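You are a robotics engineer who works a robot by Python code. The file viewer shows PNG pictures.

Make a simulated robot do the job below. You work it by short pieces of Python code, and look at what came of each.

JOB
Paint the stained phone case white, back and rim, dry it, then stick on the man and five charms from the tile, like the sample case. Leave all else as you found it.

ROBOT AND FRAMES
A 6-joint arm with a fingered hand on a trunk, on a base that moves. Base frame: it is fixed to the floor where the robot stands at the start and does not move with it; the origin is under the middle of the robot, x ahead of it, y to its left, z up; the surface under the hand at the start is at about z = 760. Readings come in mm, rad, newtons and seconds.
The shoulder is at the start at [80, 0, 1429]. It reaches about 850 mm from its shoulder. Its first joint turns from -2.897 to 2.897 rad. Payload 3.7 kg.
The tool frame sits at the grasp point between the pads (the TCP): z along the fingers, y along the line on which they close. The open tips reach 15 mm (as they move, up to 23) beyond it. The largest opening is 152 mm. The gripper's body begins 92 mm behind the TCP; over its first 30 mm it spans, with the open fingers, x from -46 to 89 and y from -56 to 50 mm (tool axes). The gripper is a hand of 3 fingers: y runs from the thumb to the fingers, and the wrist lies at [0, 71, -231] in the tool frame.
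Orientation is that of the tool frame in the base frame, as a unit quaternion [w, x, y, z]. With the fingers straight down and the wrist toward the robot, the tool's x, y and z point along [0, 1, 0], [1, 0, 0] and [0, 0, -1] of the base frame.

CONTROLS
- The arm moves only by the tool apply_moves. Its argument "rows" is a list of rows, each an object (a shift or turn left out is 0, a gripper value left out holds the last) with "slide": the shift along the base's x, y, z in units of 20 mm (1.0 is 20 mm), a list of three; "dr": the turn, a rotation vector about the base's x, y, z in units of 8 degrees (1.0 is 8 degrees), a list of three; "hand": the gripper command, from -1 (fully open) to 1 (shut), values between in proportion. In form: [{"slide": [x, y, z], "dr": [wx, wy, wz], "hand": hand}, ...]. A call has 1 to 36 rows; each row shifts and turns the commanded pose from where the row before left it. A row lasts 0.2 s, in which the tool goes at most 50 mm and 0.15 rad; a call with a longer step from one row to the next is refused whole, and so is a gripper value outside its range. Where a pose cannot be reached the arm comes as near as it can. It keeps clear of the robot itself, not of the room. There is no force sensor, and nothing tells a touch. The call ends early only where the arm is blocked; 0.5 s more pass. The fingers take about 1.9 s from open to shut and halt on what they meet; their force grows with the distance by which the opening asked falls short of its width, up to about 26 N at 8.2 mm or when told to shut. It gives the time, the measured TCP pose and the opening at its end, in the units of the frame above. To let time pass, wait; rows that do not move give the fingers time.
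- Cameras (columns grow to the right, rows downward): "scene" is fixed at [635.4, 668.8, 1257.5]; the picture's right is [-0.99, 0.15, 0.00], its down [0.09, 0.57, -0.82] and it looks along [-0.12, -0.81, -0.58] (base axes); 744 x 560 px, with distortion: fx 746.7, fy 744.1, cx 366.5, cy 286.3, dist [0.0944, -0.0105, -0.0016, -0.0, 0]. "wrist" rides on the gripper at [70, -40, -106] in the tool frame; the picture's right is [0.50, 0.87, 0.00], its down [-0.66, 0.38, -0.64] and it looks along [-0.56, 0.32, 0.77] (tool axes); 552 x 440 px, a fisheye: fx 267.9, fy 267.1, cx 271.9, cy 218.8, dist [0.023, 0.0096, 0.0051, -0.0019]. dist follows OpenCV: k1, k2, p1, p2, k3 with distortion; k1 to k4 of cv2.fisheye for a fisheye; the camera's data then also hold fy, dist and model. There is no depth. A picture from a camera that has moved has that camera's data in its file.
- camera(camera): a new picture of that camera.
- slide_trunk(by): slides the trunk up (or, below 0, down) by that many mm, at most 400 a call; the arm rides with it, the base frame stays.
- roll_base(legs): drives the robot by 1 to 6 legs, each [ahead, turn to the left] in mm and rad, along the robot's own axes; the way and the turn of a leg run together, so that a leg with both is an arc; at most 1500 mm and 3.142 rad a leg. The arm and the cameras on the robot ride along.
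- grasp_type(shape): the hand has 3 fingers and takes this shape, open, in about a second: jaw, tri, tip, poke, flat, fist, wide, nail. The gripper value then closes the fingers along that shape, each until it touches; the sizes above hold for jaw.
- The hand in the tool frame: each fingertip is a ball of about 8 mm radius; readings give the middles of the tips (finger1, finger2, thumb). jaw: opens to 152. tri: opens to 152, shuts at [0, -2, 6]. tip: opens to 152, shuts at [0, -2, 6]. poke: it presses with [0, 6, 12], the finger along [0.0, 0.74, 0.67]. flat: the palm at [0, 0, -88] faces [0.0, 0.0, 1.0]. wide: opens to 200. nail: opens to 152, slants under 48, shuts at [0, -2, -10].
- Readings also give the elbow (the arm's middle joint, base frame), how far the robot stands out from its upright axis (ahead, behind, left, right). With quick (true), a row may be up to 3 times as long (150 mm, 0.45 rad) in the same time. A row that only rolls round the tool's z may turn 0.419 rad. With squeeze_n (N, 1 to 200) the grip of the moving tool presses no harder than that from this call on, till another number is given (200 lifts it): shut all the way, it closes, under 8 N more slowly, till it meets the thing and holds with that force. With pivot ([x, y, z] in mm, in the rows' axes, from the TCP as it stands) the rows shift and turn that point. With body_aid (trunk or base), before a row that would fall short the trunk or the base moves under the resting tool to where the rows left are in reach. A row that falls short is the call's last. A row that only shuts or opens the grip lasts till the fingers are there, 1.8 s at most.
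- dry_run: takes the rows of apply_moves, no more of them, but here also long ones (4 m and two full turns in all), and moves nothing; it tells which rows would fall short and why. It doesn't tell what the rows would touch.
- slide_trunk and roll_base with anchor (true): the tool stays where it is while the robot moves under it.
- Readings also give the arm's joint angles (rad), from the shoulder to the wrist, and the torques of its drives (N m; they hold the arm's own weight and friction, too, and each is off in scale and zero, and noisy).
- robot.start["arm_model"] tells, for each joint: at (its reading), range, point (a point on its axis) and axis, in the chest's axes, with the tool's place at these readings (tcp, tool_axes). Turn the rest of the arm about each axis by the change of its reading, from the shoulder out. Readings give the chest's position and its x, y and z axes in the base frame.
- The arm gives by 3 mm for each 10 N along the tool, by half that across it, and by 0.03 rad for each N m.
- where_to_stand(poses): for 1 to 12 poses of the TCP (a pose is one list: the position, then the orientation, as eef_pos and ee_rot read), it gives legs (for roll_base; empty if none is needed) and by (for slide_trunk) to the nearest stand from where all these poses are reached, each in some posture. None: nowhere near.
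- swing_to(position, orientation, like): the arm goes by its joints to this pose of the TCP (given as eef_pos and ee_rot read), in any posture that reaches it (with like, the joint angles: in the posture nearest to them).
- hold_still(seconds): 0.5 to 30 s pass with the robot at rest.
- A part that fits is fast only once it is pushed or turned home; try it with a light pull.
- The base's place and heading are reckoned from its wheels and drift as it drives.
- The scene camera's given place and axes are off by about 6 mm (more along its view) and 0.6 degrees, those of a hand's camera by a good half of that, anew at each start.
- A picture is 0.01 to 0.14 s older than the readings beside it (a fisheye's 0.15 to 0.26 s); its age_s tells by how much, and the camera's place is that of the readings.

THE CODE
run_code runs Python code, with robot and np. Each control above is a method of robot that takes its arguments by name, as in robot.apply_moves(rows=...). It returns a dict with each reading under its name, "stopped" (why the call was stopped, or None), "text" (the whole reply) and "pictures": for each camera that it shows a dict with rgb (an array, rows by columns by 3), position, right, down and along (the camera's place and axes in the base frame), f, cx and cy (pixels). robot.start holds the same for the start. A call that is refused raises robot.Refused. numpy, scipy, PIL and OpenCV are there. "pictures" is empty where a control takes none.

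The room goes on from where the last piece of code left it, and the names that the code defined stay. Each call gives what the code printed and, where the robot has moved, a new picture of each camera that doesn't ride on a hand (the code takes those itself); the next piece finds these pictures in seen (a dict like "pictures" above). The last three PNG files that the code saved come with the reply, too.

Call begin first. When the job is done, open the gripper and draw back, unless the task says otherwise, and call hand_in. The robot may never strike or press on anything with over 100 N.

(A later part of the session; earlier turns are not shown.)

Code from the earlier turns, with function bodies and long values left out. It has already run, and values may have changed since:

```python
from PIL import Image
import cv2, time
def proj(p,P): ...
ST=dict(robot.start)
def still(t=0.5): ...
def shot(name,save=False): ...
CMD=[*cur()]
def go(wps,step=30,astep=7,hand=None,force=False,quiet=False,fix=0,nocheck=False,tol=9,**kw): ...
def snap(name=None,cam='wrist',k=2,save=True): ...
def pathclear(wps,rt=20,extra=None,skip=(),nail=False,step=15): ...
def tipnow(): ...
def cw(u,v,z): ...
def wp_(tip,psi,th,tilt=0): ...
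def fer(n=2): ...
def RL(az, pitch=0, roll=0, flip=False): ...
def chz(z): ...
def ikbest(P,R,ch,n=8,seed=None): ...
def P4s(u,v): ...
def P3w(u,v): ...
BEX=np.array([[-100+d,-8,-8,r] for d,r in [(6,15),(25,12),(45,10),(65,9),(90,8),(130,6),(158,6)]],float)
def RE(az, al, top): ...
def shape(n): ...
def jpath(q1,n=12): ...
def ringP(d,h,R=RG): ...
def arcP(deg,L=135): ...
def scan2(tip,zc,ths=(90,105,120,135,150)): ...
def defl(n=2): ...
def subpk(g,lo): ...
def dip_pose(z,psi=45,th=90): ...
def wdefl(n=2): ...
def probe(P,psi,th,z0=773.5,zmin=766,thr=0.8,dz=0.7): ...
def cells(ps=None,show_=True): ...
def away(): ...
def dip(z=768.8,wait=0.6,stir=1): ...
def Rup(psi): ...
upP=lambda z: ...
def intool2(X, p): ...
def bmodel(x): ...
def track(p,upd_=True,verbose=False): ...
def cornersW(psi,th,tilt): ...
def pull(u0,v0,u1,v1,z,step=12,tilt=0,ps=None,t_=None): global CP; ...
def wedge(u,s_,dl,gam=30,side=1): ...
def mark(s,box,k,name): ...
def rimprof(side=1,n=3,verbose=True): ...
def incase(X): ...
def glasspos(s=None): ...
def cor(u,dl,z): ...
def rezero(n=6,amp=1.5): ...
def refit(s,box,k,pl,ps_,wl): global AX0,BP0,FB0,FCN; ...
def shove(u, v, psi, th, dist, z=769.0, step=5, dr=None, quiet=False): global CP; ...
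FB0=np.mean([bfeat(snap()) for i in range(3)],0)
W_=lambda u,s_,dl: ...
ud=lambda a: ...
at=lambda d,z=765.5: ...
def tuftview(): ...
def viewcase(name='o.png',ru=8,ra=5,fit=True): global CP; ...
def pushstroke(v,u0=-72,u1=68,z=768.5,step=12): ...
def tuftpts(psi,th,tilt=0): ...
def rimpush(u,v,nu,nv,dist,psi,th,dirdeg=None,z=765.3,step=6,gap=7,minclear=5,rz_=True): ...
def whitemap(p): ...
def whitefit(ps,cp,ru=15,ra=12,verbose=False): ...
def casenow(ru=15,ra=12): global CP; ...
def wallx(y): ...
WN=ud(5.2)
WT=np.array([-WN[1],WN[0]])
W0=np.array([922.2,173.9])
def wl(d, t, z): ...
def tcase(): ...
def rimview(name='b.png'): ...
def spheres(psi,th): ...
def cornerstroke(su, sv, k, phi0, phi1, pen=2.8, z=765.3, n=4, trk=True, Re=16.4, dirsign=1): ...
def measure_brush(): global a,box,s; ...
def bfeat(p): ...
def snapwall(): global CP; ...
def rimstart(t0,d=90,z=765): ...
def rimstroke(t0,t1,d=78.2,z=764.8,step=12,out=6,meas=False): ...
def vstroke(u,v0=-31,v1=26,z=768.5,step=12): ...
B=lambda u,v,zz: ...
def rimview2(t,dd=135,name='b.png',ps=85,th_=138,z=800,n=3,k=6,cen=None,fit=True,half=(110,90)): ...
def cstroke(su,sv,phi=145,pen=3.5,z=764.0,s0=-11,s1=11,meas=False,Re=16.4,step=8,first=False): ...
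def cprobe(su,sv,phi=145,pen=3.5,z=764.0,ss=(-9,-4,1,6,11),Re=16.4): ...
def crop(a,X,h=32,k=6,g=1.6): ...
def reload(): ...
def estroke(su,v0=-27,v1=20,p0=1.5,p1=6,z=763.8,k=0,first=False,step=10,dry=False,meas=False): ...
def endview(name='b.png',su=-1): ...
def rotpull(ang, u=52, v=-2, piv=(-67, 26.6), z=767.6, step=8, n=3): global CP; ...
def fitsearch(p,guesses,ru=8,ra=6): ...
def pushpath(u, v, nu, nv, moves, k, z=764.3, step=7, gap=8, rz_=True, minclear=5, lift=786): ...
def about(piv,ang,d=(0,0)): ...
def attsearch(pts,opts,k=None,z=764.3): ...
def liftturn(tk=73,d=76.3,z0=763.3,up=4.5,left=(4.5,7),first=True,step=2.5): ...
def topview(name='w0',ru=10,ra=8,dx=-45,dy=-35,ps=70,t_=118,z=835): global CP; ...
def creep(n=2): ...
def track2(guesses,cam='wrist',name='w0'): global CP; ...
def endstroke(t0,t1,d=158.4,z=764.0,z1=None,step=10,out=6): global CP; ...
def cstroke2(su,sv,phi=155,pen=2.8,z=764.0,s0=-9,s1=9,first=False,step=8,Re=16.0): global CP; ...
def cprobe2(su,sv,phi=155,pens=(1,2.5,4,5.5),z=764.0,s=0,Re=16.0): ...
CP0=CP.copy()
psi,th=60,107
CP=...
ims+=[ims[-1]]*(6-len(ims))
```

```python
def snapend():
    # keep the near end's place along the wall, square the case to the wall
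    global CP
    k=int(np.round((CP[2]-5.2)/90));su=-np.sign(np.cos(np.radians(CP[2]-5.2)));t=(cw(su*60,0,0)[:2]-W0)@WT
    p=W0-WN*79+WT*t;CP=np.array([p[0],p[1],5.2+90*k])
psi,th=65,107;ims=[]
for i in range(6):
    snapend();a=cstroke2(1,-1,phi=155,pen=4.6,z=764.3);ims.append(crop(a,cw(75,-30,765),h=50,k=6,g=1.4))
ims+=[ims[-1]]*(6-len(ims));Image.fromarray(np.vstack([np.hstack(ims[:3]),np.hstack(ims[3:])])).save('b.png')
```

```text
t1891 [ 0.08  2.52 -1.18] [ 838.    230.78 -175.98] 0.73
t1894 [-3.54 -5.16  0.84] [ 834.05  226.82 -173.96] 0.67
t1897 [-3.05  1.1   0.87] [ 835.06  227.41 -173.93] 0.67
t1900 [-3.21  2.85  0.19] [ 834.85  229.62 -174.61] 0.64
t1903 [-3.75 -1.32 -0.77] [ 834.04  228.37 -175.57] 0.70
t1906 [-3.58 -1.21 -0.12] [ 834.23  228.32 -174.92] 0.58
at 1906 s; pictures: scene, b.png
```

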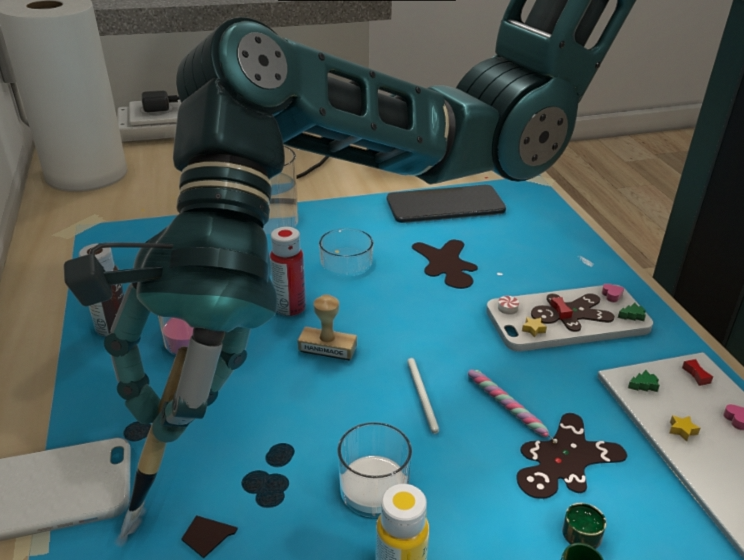

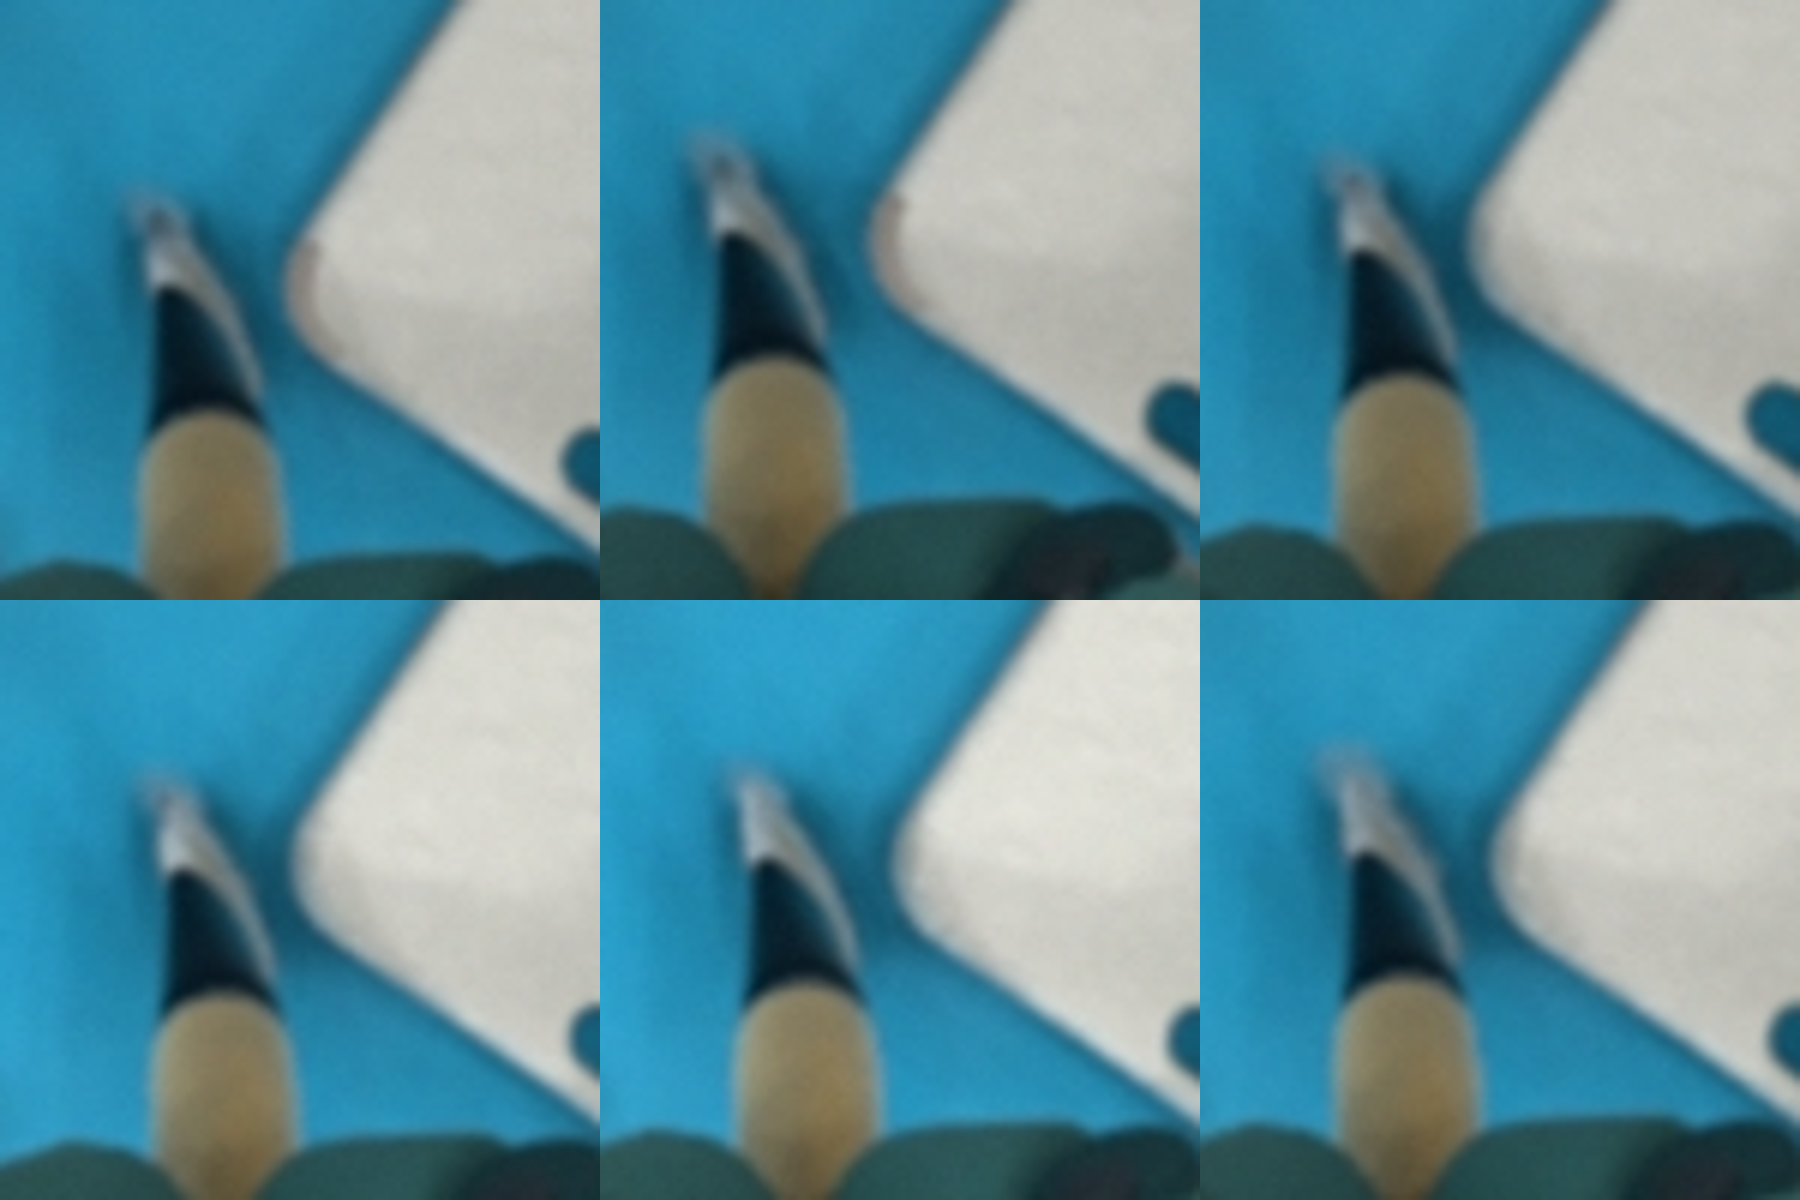

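```python
def avgsnap(cam='wrist',n=4):
    S=[snap(cam=cam) for i in range(n)];a=S[0];a['rgb']=np.clip(np.mean([s['rgb'] for s in S],0),0,255).astype(np.uint8);return a
snapend();go([(CMD[0]+[0,0,30],None),wp_((690,225,815),85,138)],step=20,quiet=True);still()
a=avgsnap();s=avgsnap('scene')
Image.fromarray(crop(a,cw(60,0,765),h=65,k=8,g=1.3)).save('b.png')
Image.fromarray(s['rgb']).crop((0,410,170,560)).resize((1360,1200),Image.BICUBIC).save('o.png')
```

```text
at 1909 s; pictures: scene, b.png, o.png
```

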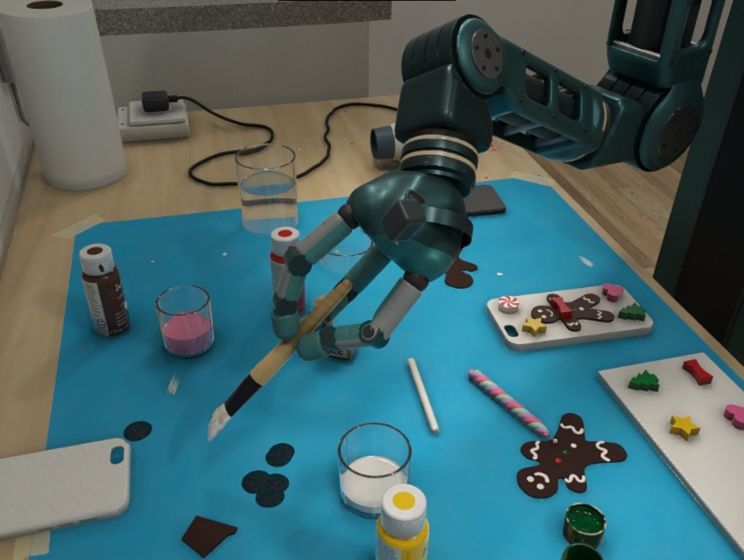

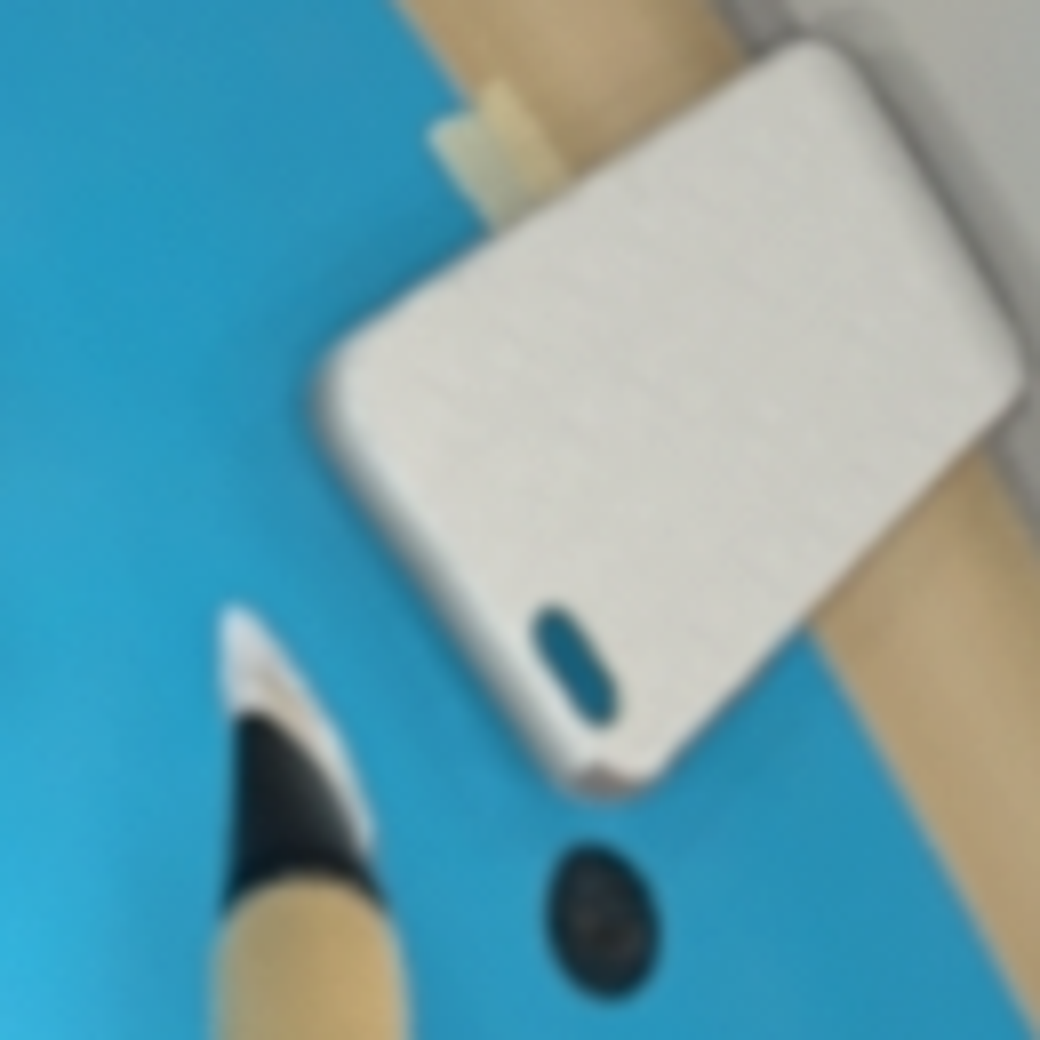

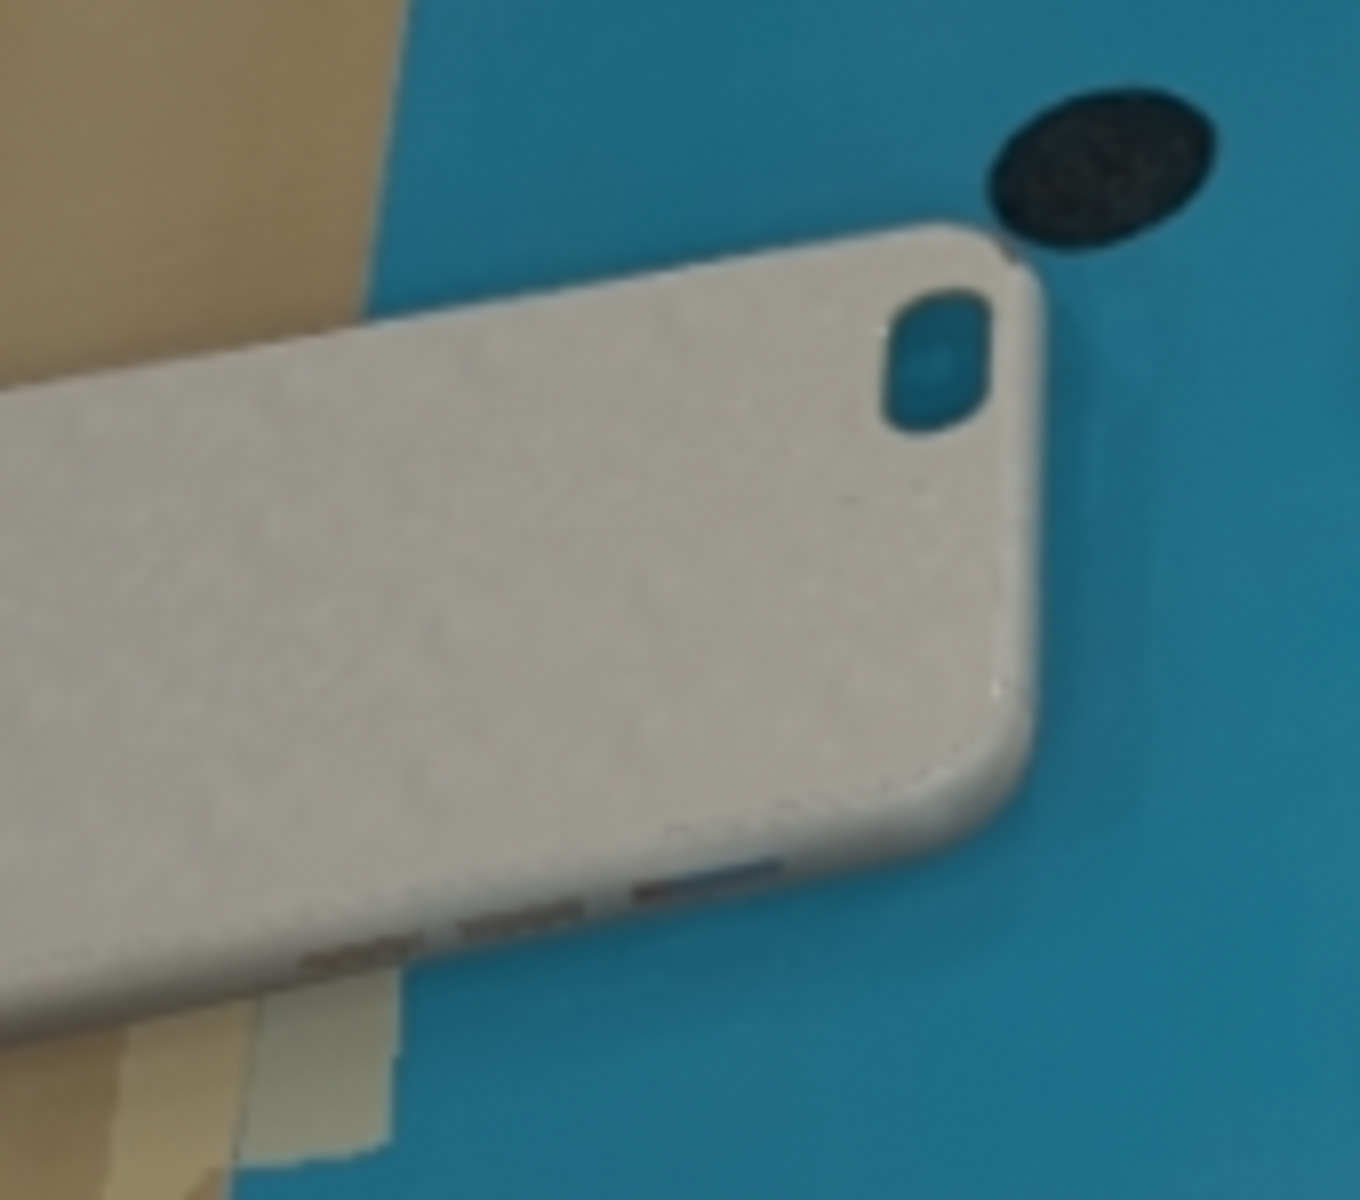

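```python
psi,th=65,107;ims=[]
for i in range(3):
    snapend();a=cstroke2(1,-1,phi=155,pen=4.8,z=764.3,first=(i==0));ims.append(crop(a,cw(75,-30,765),h=50,k=6,g=1.4))
snapend();psi,th=90,107
def arcstroke(su,sv,k,phi0,phi1,pen,z=764.2,n=4,first=False,Re=16.0):
    global CP
    c=cw(su*67,sv*26.6,0)[:2];S=spheres(psi,th)[k][:2];sg=np.sign(phi1-phi0)
    at=lambda ph,pn,zz=z:wp_((*(c+ud(ph)*(Re-pn)-S),zz),psi,th)
    if first:
        wp=([at(phi0,-15,825)] if tipnow()[2]>800 else [(CMD[0]+[0,0,max(.1,782-tipnow()[2])],None)])+[at(phi0,-8,782),(*at(phi0,-8,772),10)]
        cc=pathclear(wp+[at(phi1,pen)],12,BEX[1:])
        if cc[0][0]<5 or cc[1]>1: raise Exception(str(cc))
        go(wp,step=25,quiet=True);rezero(4);print(creep());go([at(phi0,-8,z+.5)],step=4,quiet=True)
    wp=[(*at(phi0-sg*8,-5,z+0.3),20),(*at(phi0-sg*8,0),6)]+[(*at(ph,pen),4) for ph in np.linspace(phi0,phi1,n+1)]+[(*at(phi1,-5,z+.3),8),(*at((phi0+phi1)/2,-7,z+.3),12)]
    go(wp,quiet=True);still();old=CP.copy();a=snap();CP,q=whitefit([a],CP,12,9);print('t%.0f'%ST['t'],CP-old,CP,'%.2f'%q);return a
for i in range(3):
    snapend();a=arcstroke(1,1,2,193,228,4.2,first=(i==0));ims.append(crop(a,cw(75,30,765),h=50,k=6,g=1.4))
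Image.fromarray(np.vstack([np.hstack(ims[:3]),np.hstack(ims[3:])])).save('b.png')
```

```text
rezero [ 0.27 -0.21 -1.79] [-0.32 -0.07 -0.14] sd [1.27 0.78 0.51]
TIP [  1.2   0.3 109.1] res 0.6
t1918 [-3.68 -4.65  0.66] [ 834.2   224.13 -174.14] 0.68
t1921 [-0.34  2.74 -1.01] [ 837.99  226.55 -175.81] 0.63
t1924 [-1.22 -2.95  0.8 ] [ 836.76  224.66 -174.  ] 0.76
rezero [-0.08 -0.73 -0.32] [-0.05  0.24  0.16] sd [0.17 0.41 0.76]
Traceback (most recent call last):
  File "code226", line 17, in <module>
    snapend();a=arcstroke(1,1,2,193,228,4.2,first=(i==0));ims.append(crop(a,cw(75,30,765),h=50,k=6,g=1.4))
                ~~~~~~~~~^^^^^^^^^^^^^^^^^^^^^^^^^^^^^^^^
  File "code226", line 13, in arcstroke
    go(wp,step=25,quiet=True);rezero(4);print(creep());go([at(phi0,-8,z+.5)],step=4,quiet=True)
                                              ~~~~~^^
  File "code212", line 5, in creep
    if abs(x[2])>9 or np.abs(x[:2]).max()>0.06: raise Exception('brush moved %s'%x)
                                                ^^^^^^^^^^^^^^^^^^^^^^^^^^^^^^^^^^^
Exception: brush moved [ 0.06 -0.09 -8.99]
at 1929 s; pictures: scene
```

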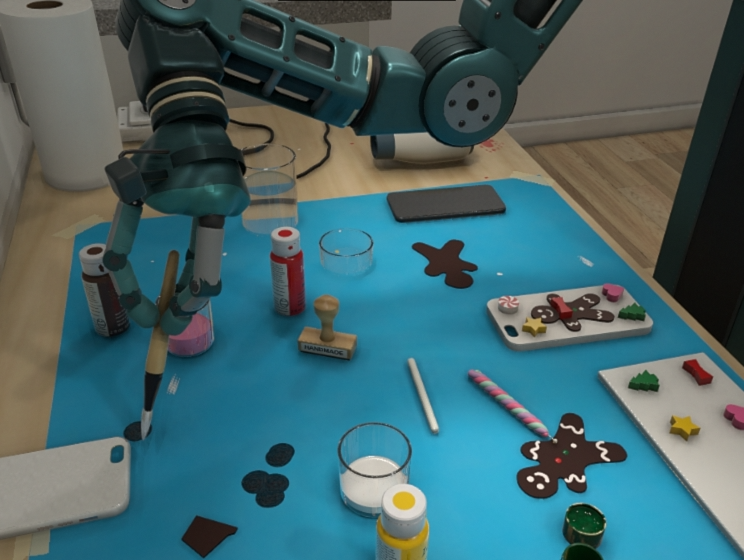

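```python
go([(CMD[0]+[0,0,-6],None)],step=4,quiet=True)
for i in range(3):
    snapend();a=arcstroke(1,1,2,193,228,4.2);ims.append(crop(a,cw(75,30,765),h=50,k=6,g=1.4))
Image.fromarray(np.vstack([np.hstack(ims[:3]),np.hstack(ims[3:])])).save('b.png')
```

```text
t1933 [-4.52  0.09  0.12] [ 833.8   224.05 -174.68] 0.69
t1936 [-2.99  0.02  0.24] [ 835.3   224.35 -174.56] 0.70
t1939 [-4.57 -0.53  0.17] [ 833.71  223.85 -174.63] 0.69
at 1939 s; pictures: scene, b.png
```

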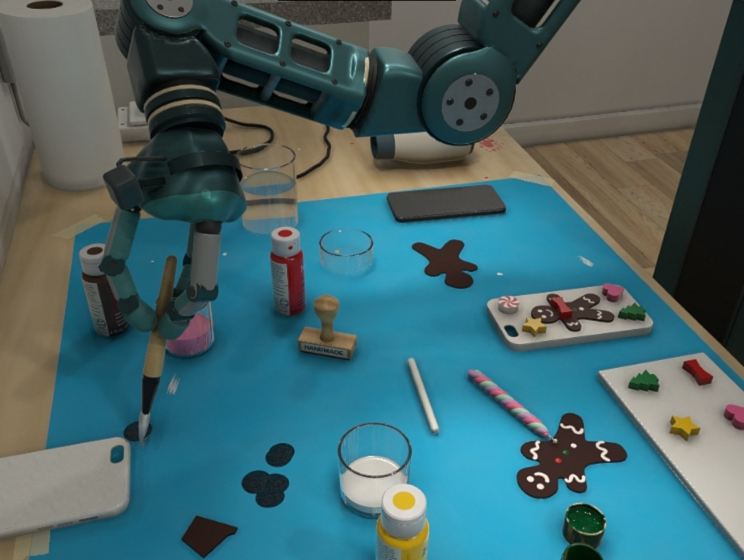

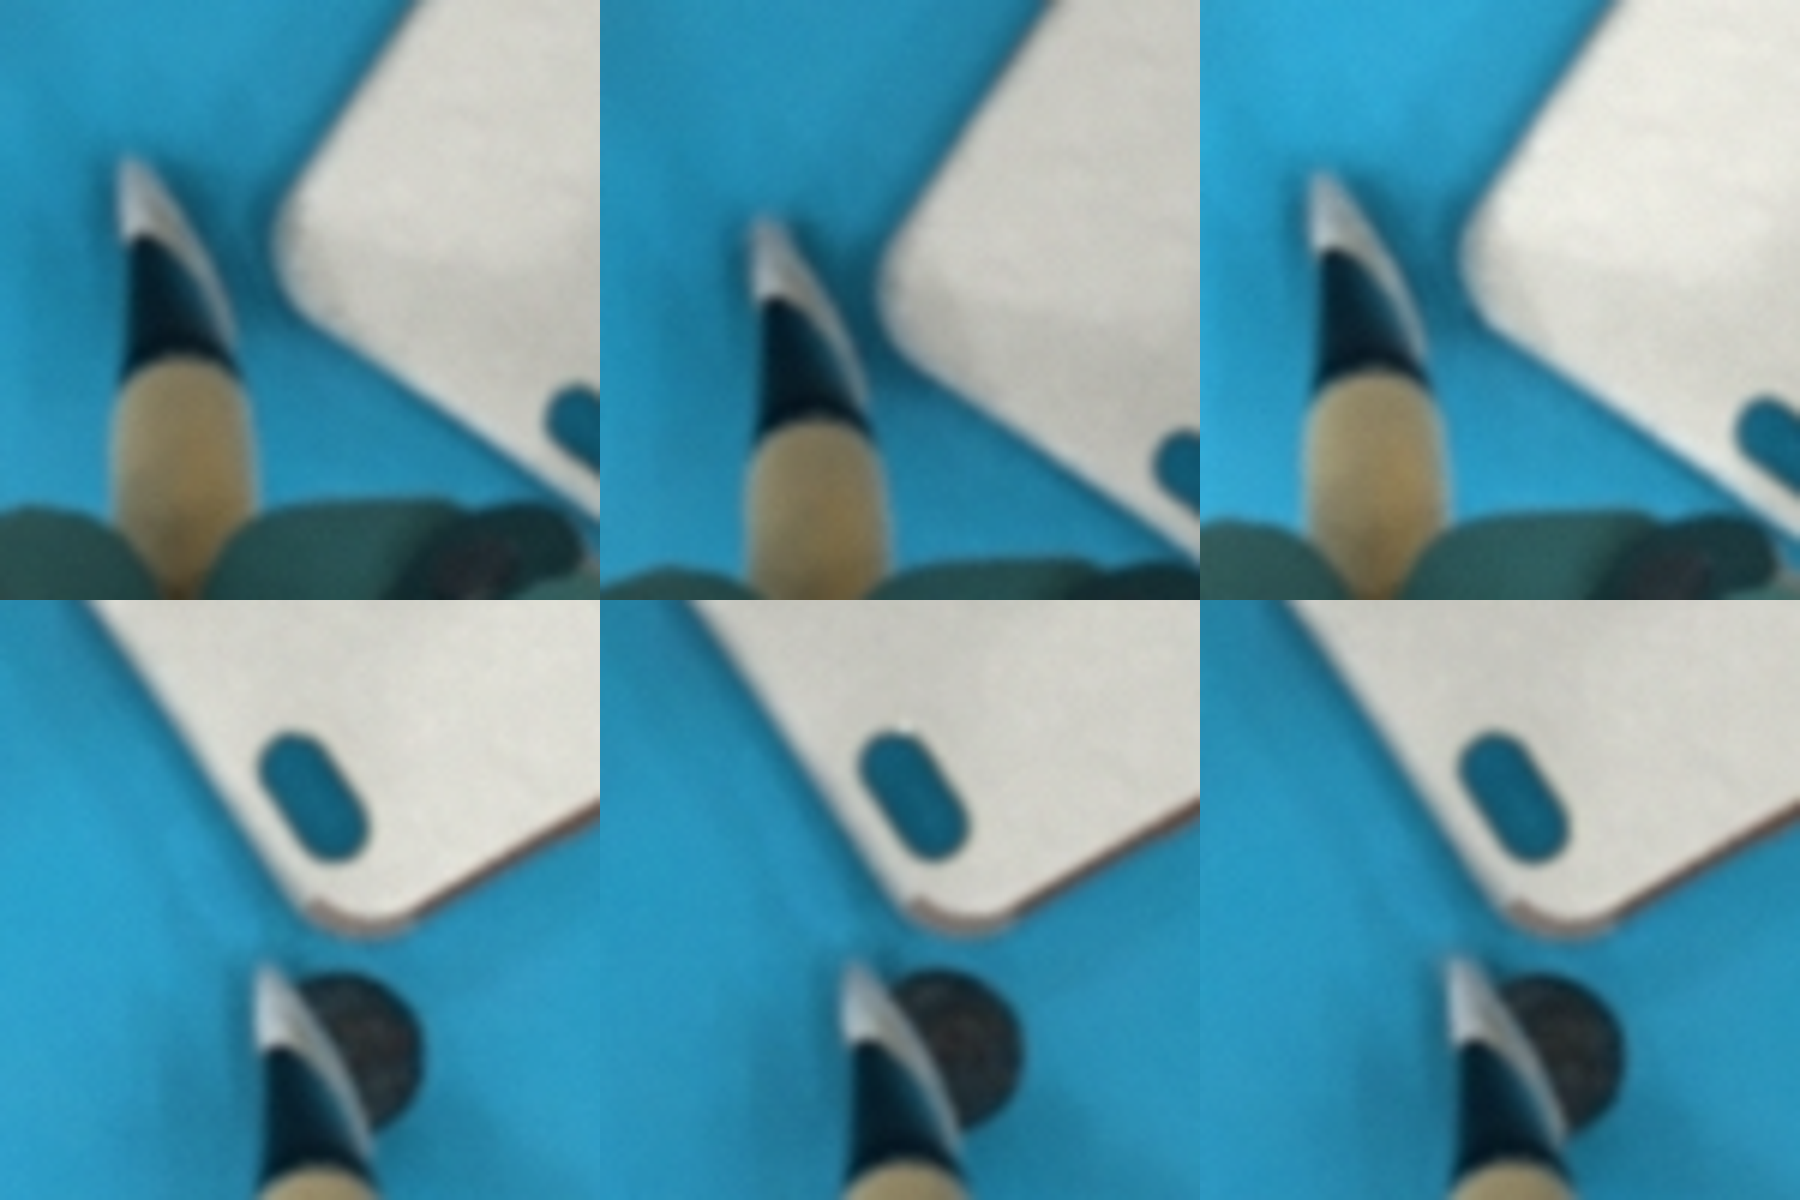

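```python
go([(CMD[0]+[0,0,25],None),wp_((715,290,800),50,130)],step=20,quiet=True);still()
S=[snap(cam='scene') for i in range(8)];im=np.mean([s['rgb'].astype(float) for s in S],0)
def stretch(im,lo=0.92,hi=1.2):
    r=im[...,0]/(im[...,1]+1);g=np.clip(im.mean(2)*1.5,0,255);c=np.clip((r-lo)/(hi-lo),0,1)*255
    return np.hstack([np.stack([g]*3,-1),np.stack([c]*3,-1)]).astype(np.uint8)
Image.fromarray(stretch(im[425:545,40:150])).resize((1760,960),Image.BICUBIC).save('o.png')
W=[snap() for i in range(8)];im=np.mean([s['rgb'].astype(float) for s in W],0);u=proj(W[0],cw(72,-20,765)).astype(int)
Image.fromarray(stretch(im[u[1]-45:u[1]+45,u[0]-45:u[0]+45])).resize((1800,900),Image.BICUBIC).save('b.png');print(creep())
```

```text
Traceback (most recent call last):
  File "code228", line 8, in <module>
    Image.fromarray(stretch(im[u[1]-45:u[1]+45,u[0]-45:u[0]+45])).resize((1800,900),Image.BICUBIC).save('b.png');print(creep())
                                                                                                                       ~~~~~^^
  File "code212", line 5, in creep
    if abs(x[2])>9 or np.abs(x[:2]).max()>0.06: raise Exception('brush moved %s'%x)
                                                ^^^^^^^^^^^^^^^^^^^^^^^^^^^^^^^^^^^
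Exception: brush moved [-0.01 -0.06 -2.88]
at 1943 s; pictures: scene, o.png, b.png
```

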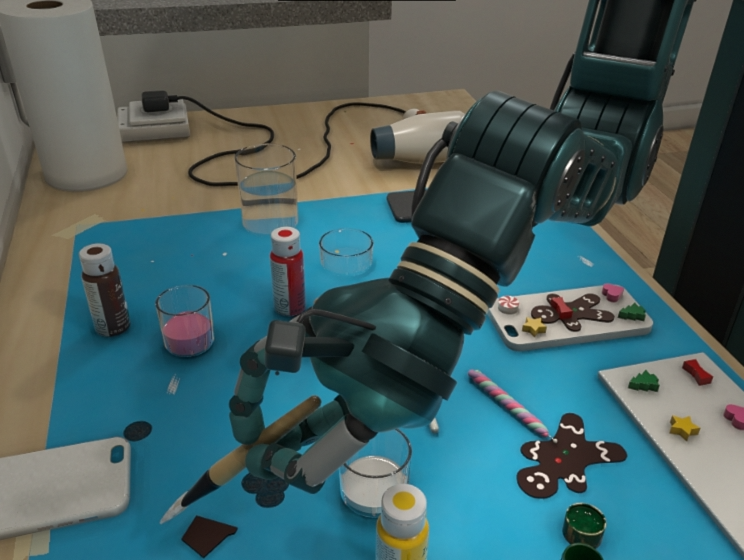

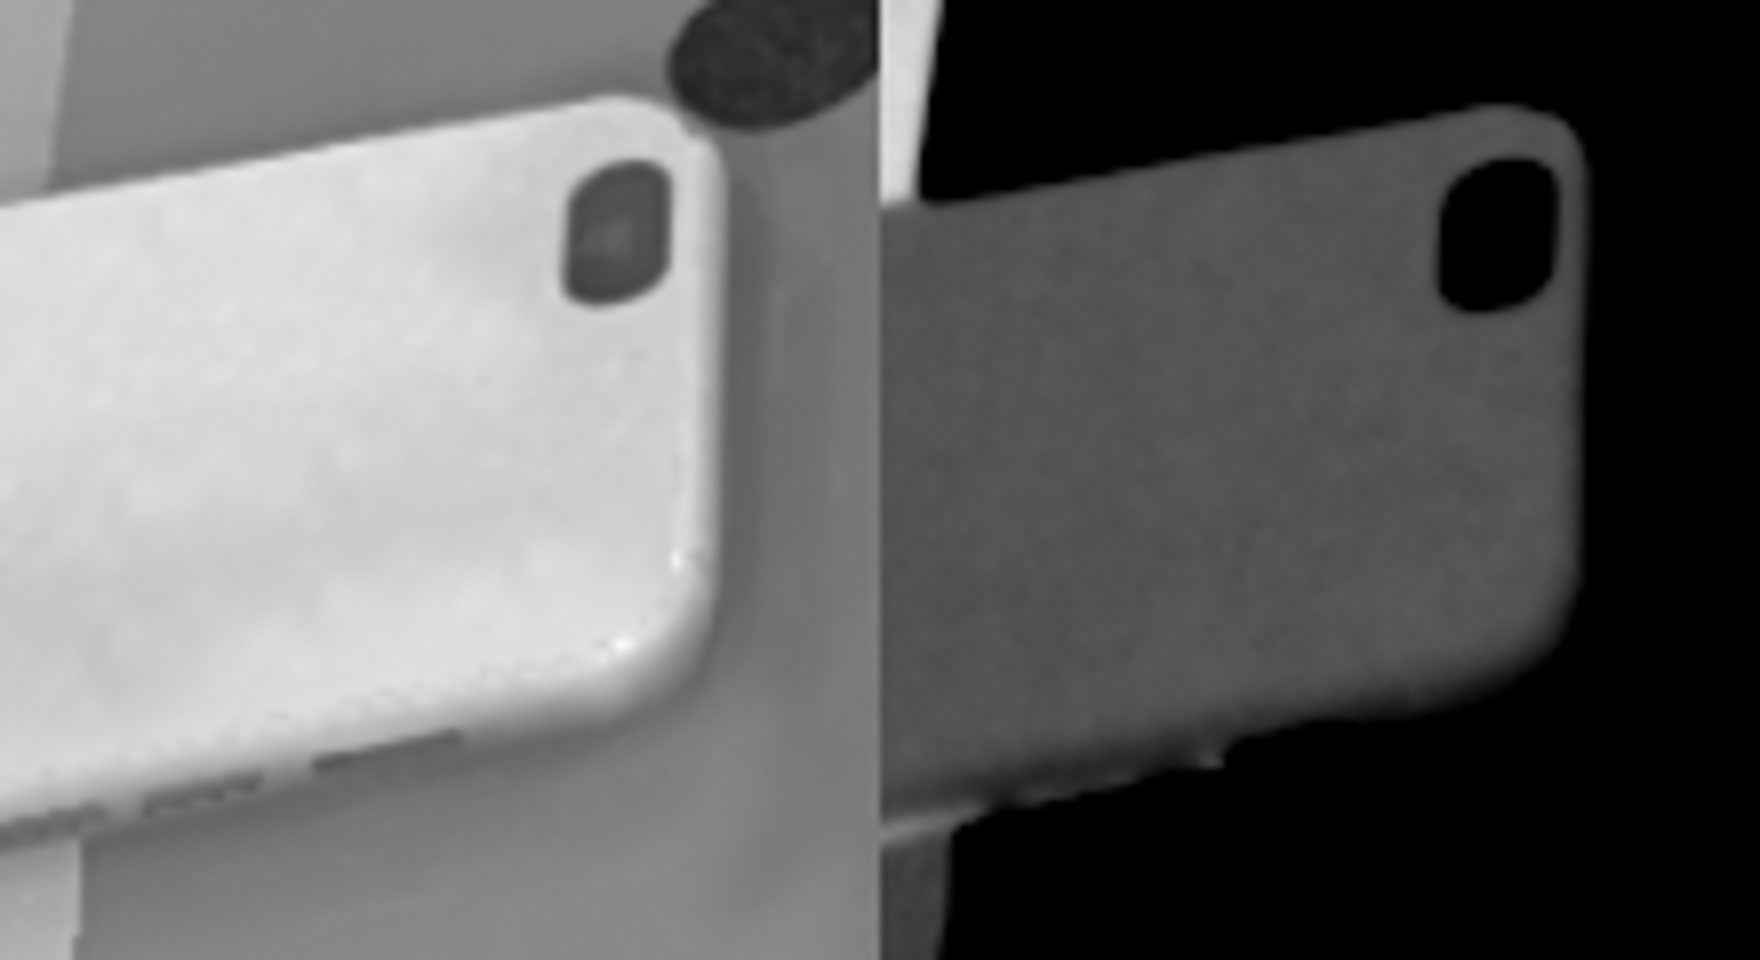

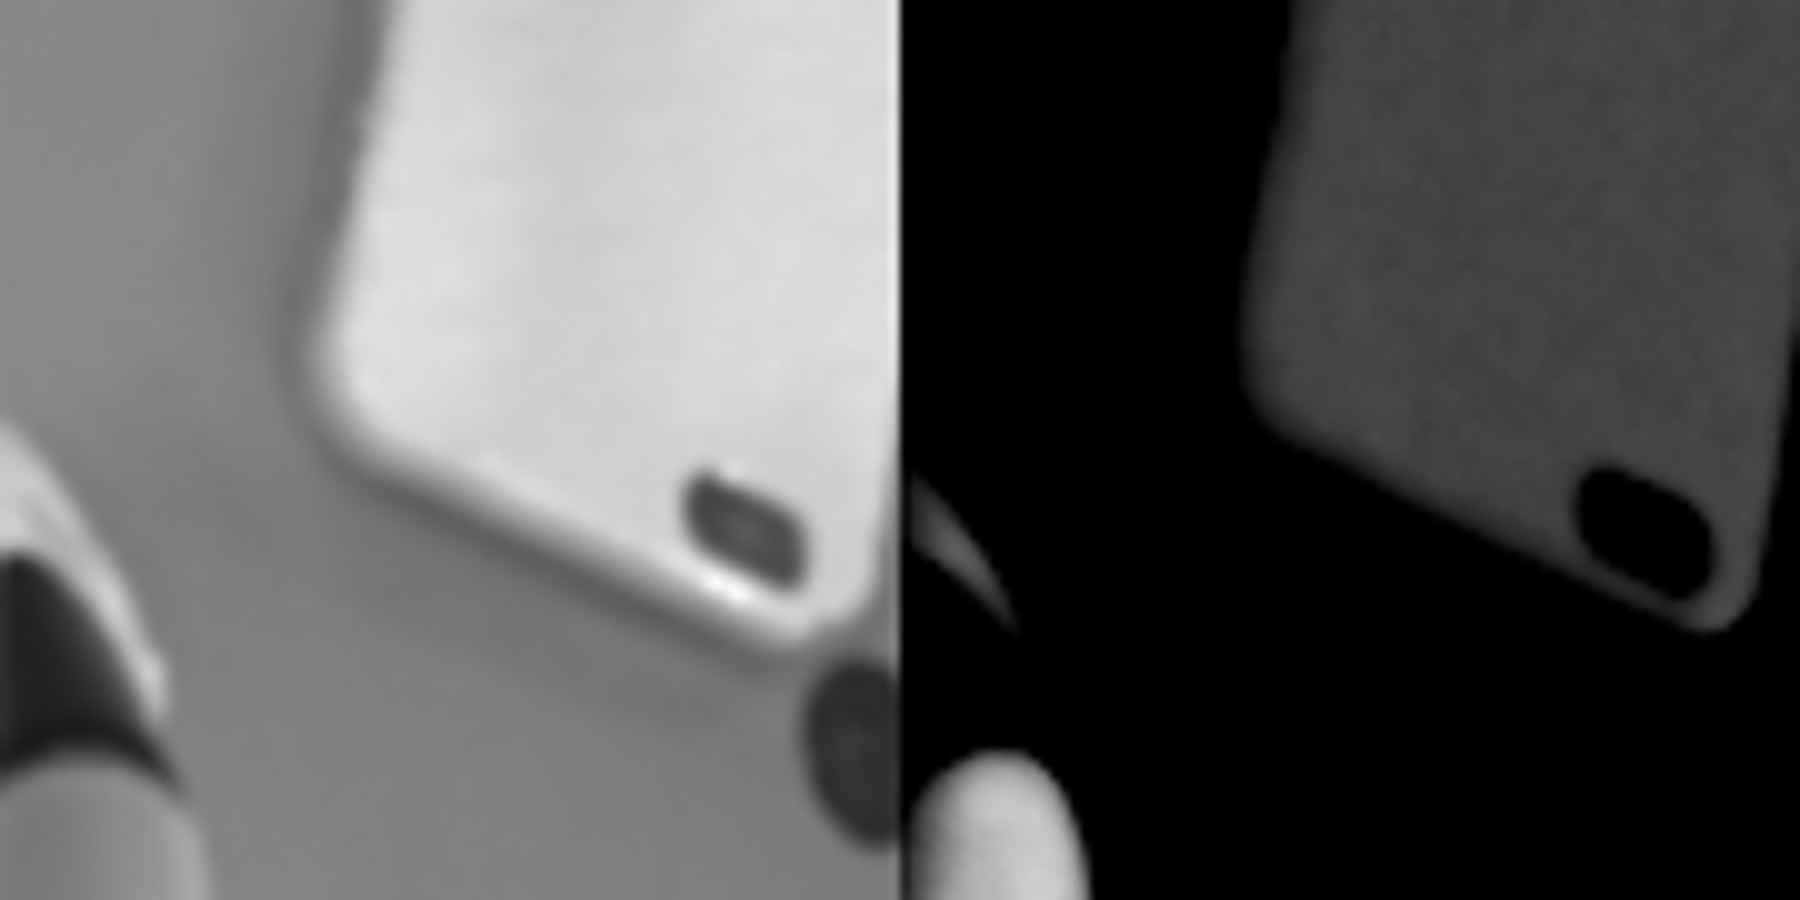

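```python
wp=[(CMD[0]+[0,0,20],CMD[1]),wp_((790,150,800),55,105)];print(pathclear(wp,12,BEX)[:2])
go(wp,step=20,quiet=True);a=shot('w0',True);print(FB0,bfeat(a));print(creep())
```

```text
((np.float64(48.6), 'yellow', 14, array([643., 309., 890.])), np.float64(0.0))
[272.79 144.87 277.16 317.13] [273.11 141.86 278.72 303.86]
TIP [  0.4   0.7 109.5] res 0.8
at 1946 s; pictures: scene, w0.png
```

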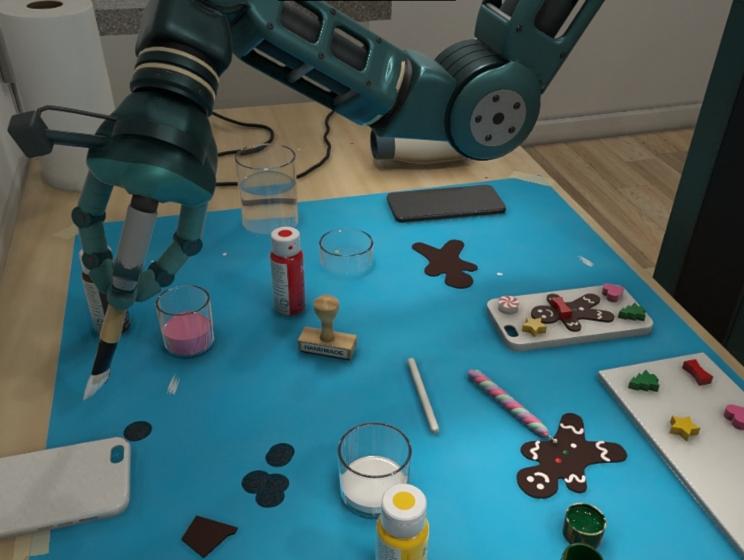

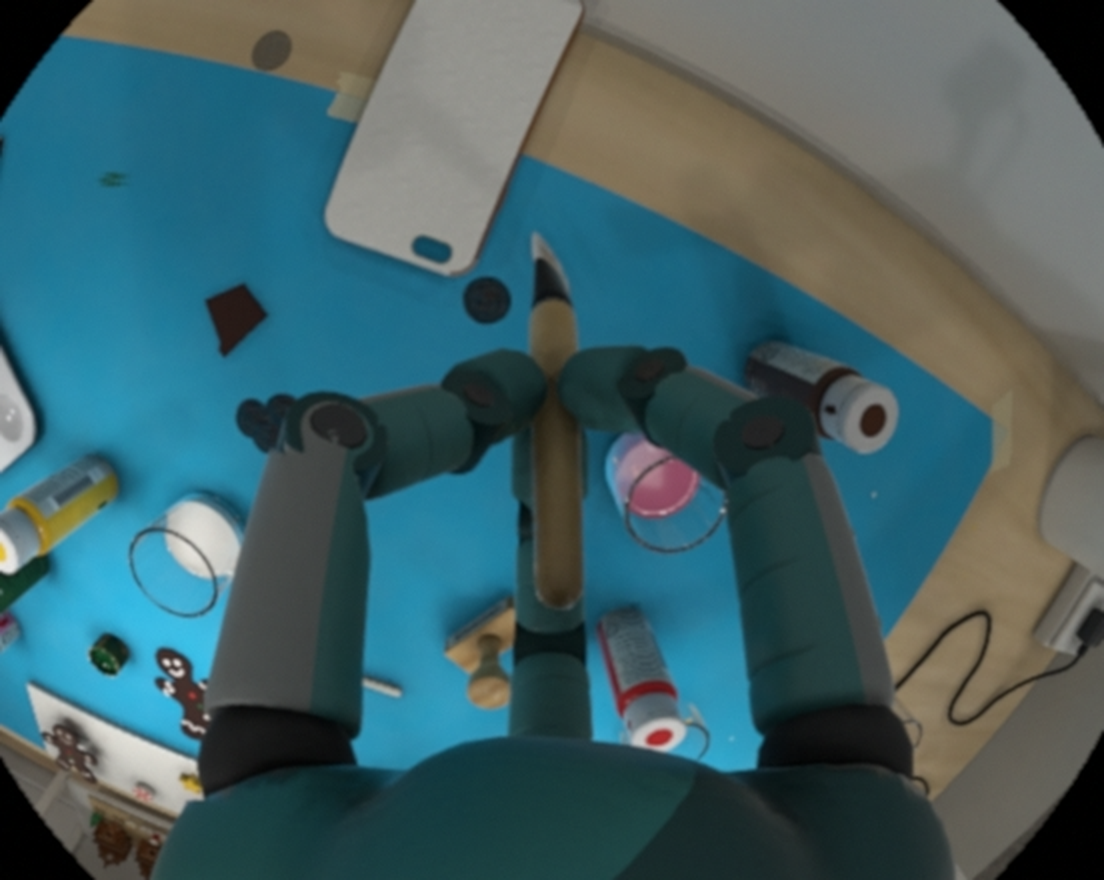

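```python
_creep=creep
def creep(n=2):
    try: return _creep(n)
    except Exception as e: return 'KEPT TIP (%s)'%e
snapend();psi,th=58,114
m=pushpath(-50,-38.65,0,-1,[(-88,30),(-98,30)],k=0,gap=7,rz_=True)
a=track2([about((45,-10),an,-WN*d) for an in [-16,-24,-32] for d in [0,10]])
```

```text
rezero [ 0.84 -0.26  0.21] [-0.01 -0.03 -0.11] sd [0.7  0.56 0.59]
t1956 pushed (np.float64(34.1), 'wall')
case [ 820.95  203.08 -209.71] q 0.35 was [ 838.31  224.09 -174.8 ]
at 1956 s; pictures: scene, w0.png
```

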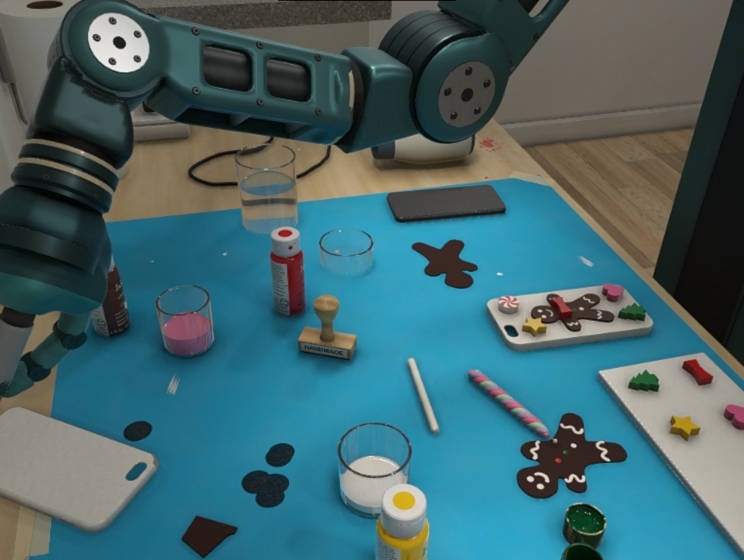

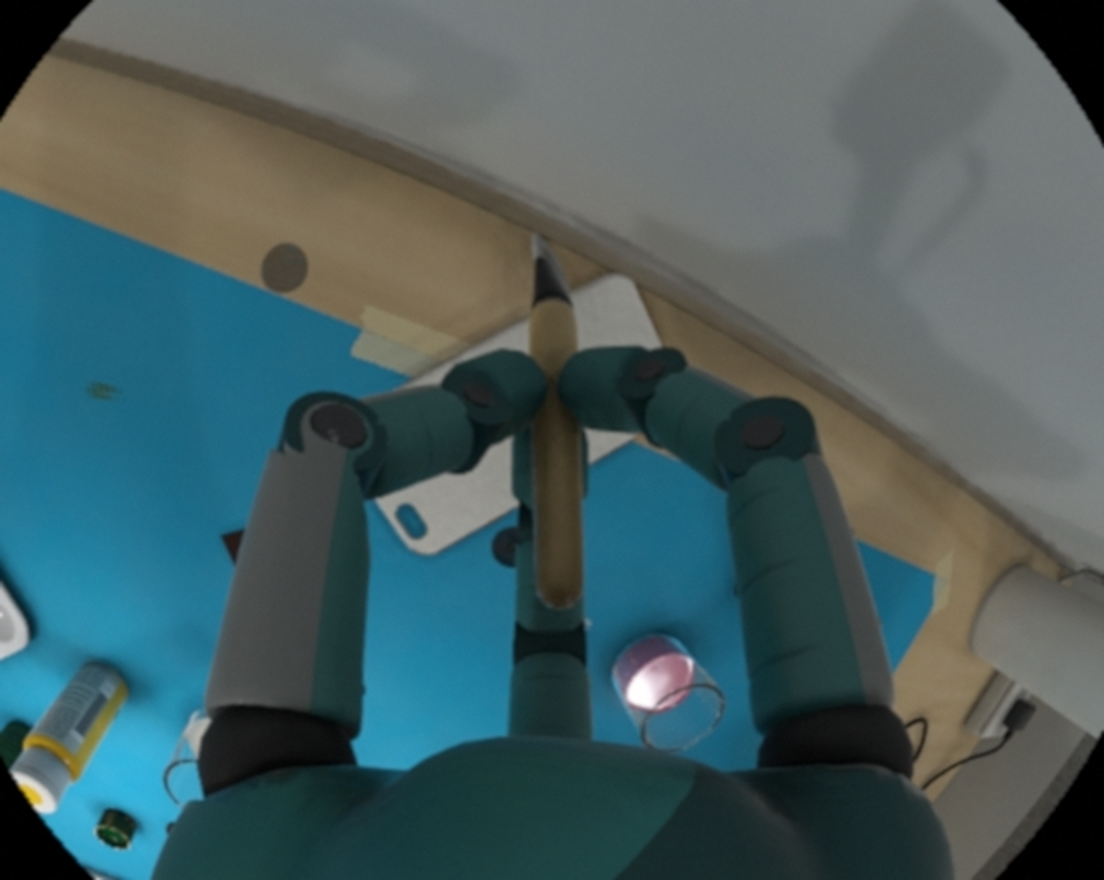

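```python
CP[2]+=360;a=track2([CP],cam='scene',name=None)
psi,th=85,105
m=pushpath(45,38.65,0,1,[(55,25),(42,25)],k=2,gap=7,rz_=True)
a=track2([about((-55,-10),an,WN*d) for an in [-16,-24,-32] for d in [0,10]])
```

```text
case [814.85 203.84 147.81] q 0.60 was [820.95 203.08 150.29]
rezero [-0.58 -0.5   0.4 ] [ 0.07 -0.   -0.12] sd [0.22 0.41 0.18]
t1965 pushed (np.float64(40.4), 'wall')
case [844.08 213.14 122.97] q 0.86 was [814.85 203.84 147.81]
at 1965 s; pictures: scene, w0.png
```

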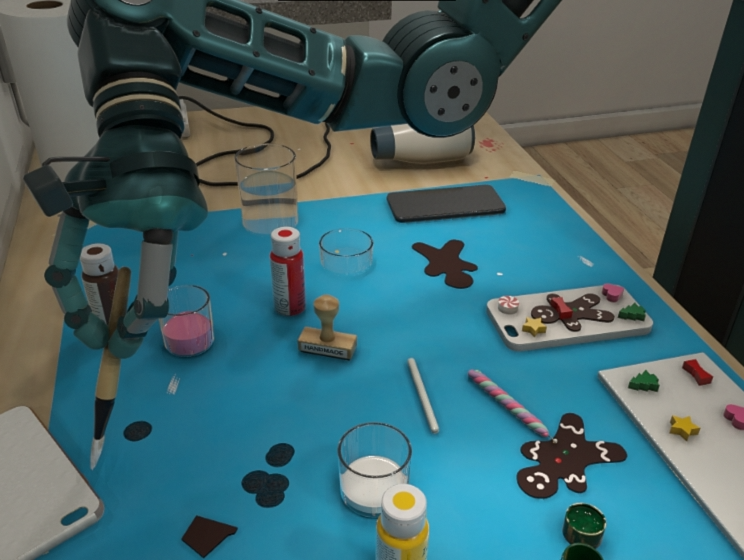

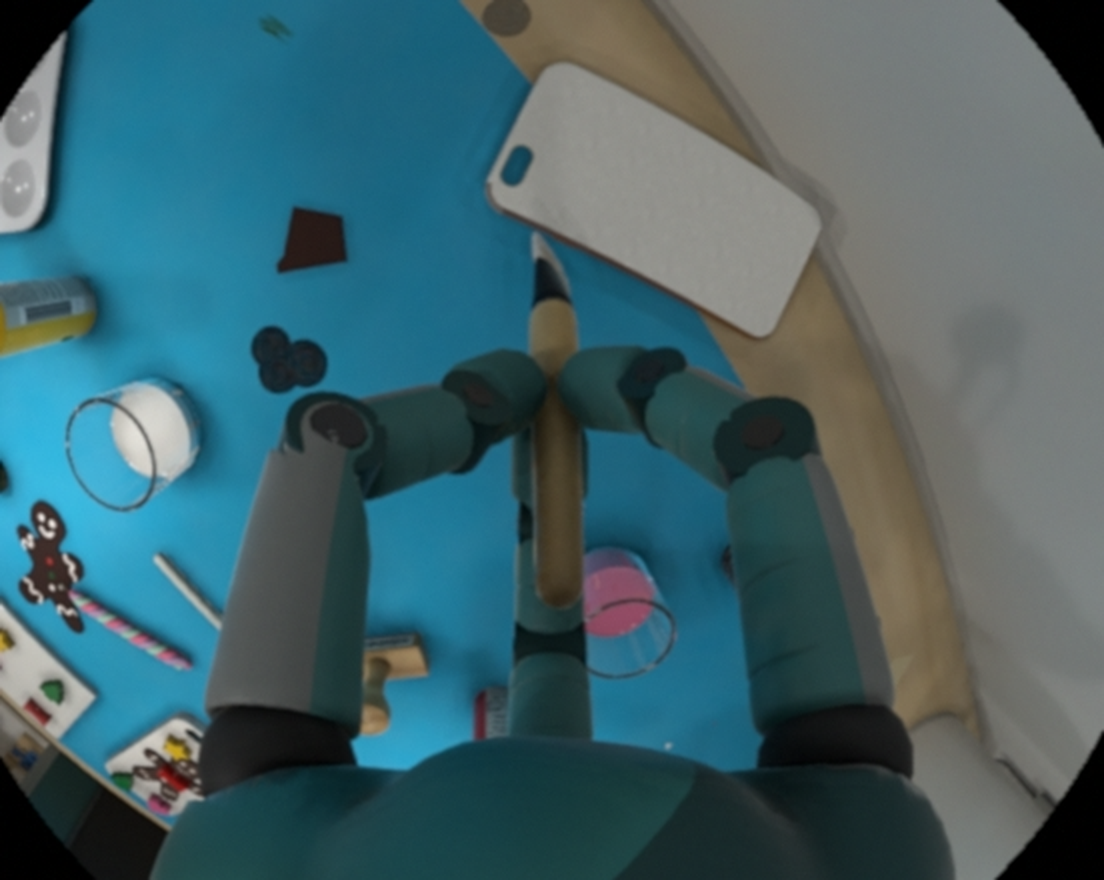

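```python
psi,th=92,107
dn=(W0-cw(35,38.65,0)[:2])@WN;L=(dn-77.3)/np.cos(np.radians(20));print(dn,L)
m=pushpath(35,38.65,0,1,[(25,L-2)],k=2,gap=7,rz_=False)
a=track2([np.r_[W0-WN*40+WT*(tcase()+d),an] for an in [96,102] for d in [0,12,24]]);print((W0-CP[:2])@WN)
reload()
```

```text
124.74472265536396 50.48961927112266
t1970 pushed (np.float64(70.6), 'pinkg')
case [876.14 222.57  98.18] q 0.76 was [844.08 213.14 122.97]
41.460235997214646
at 1981 s; pictures: scene, w0.png
```

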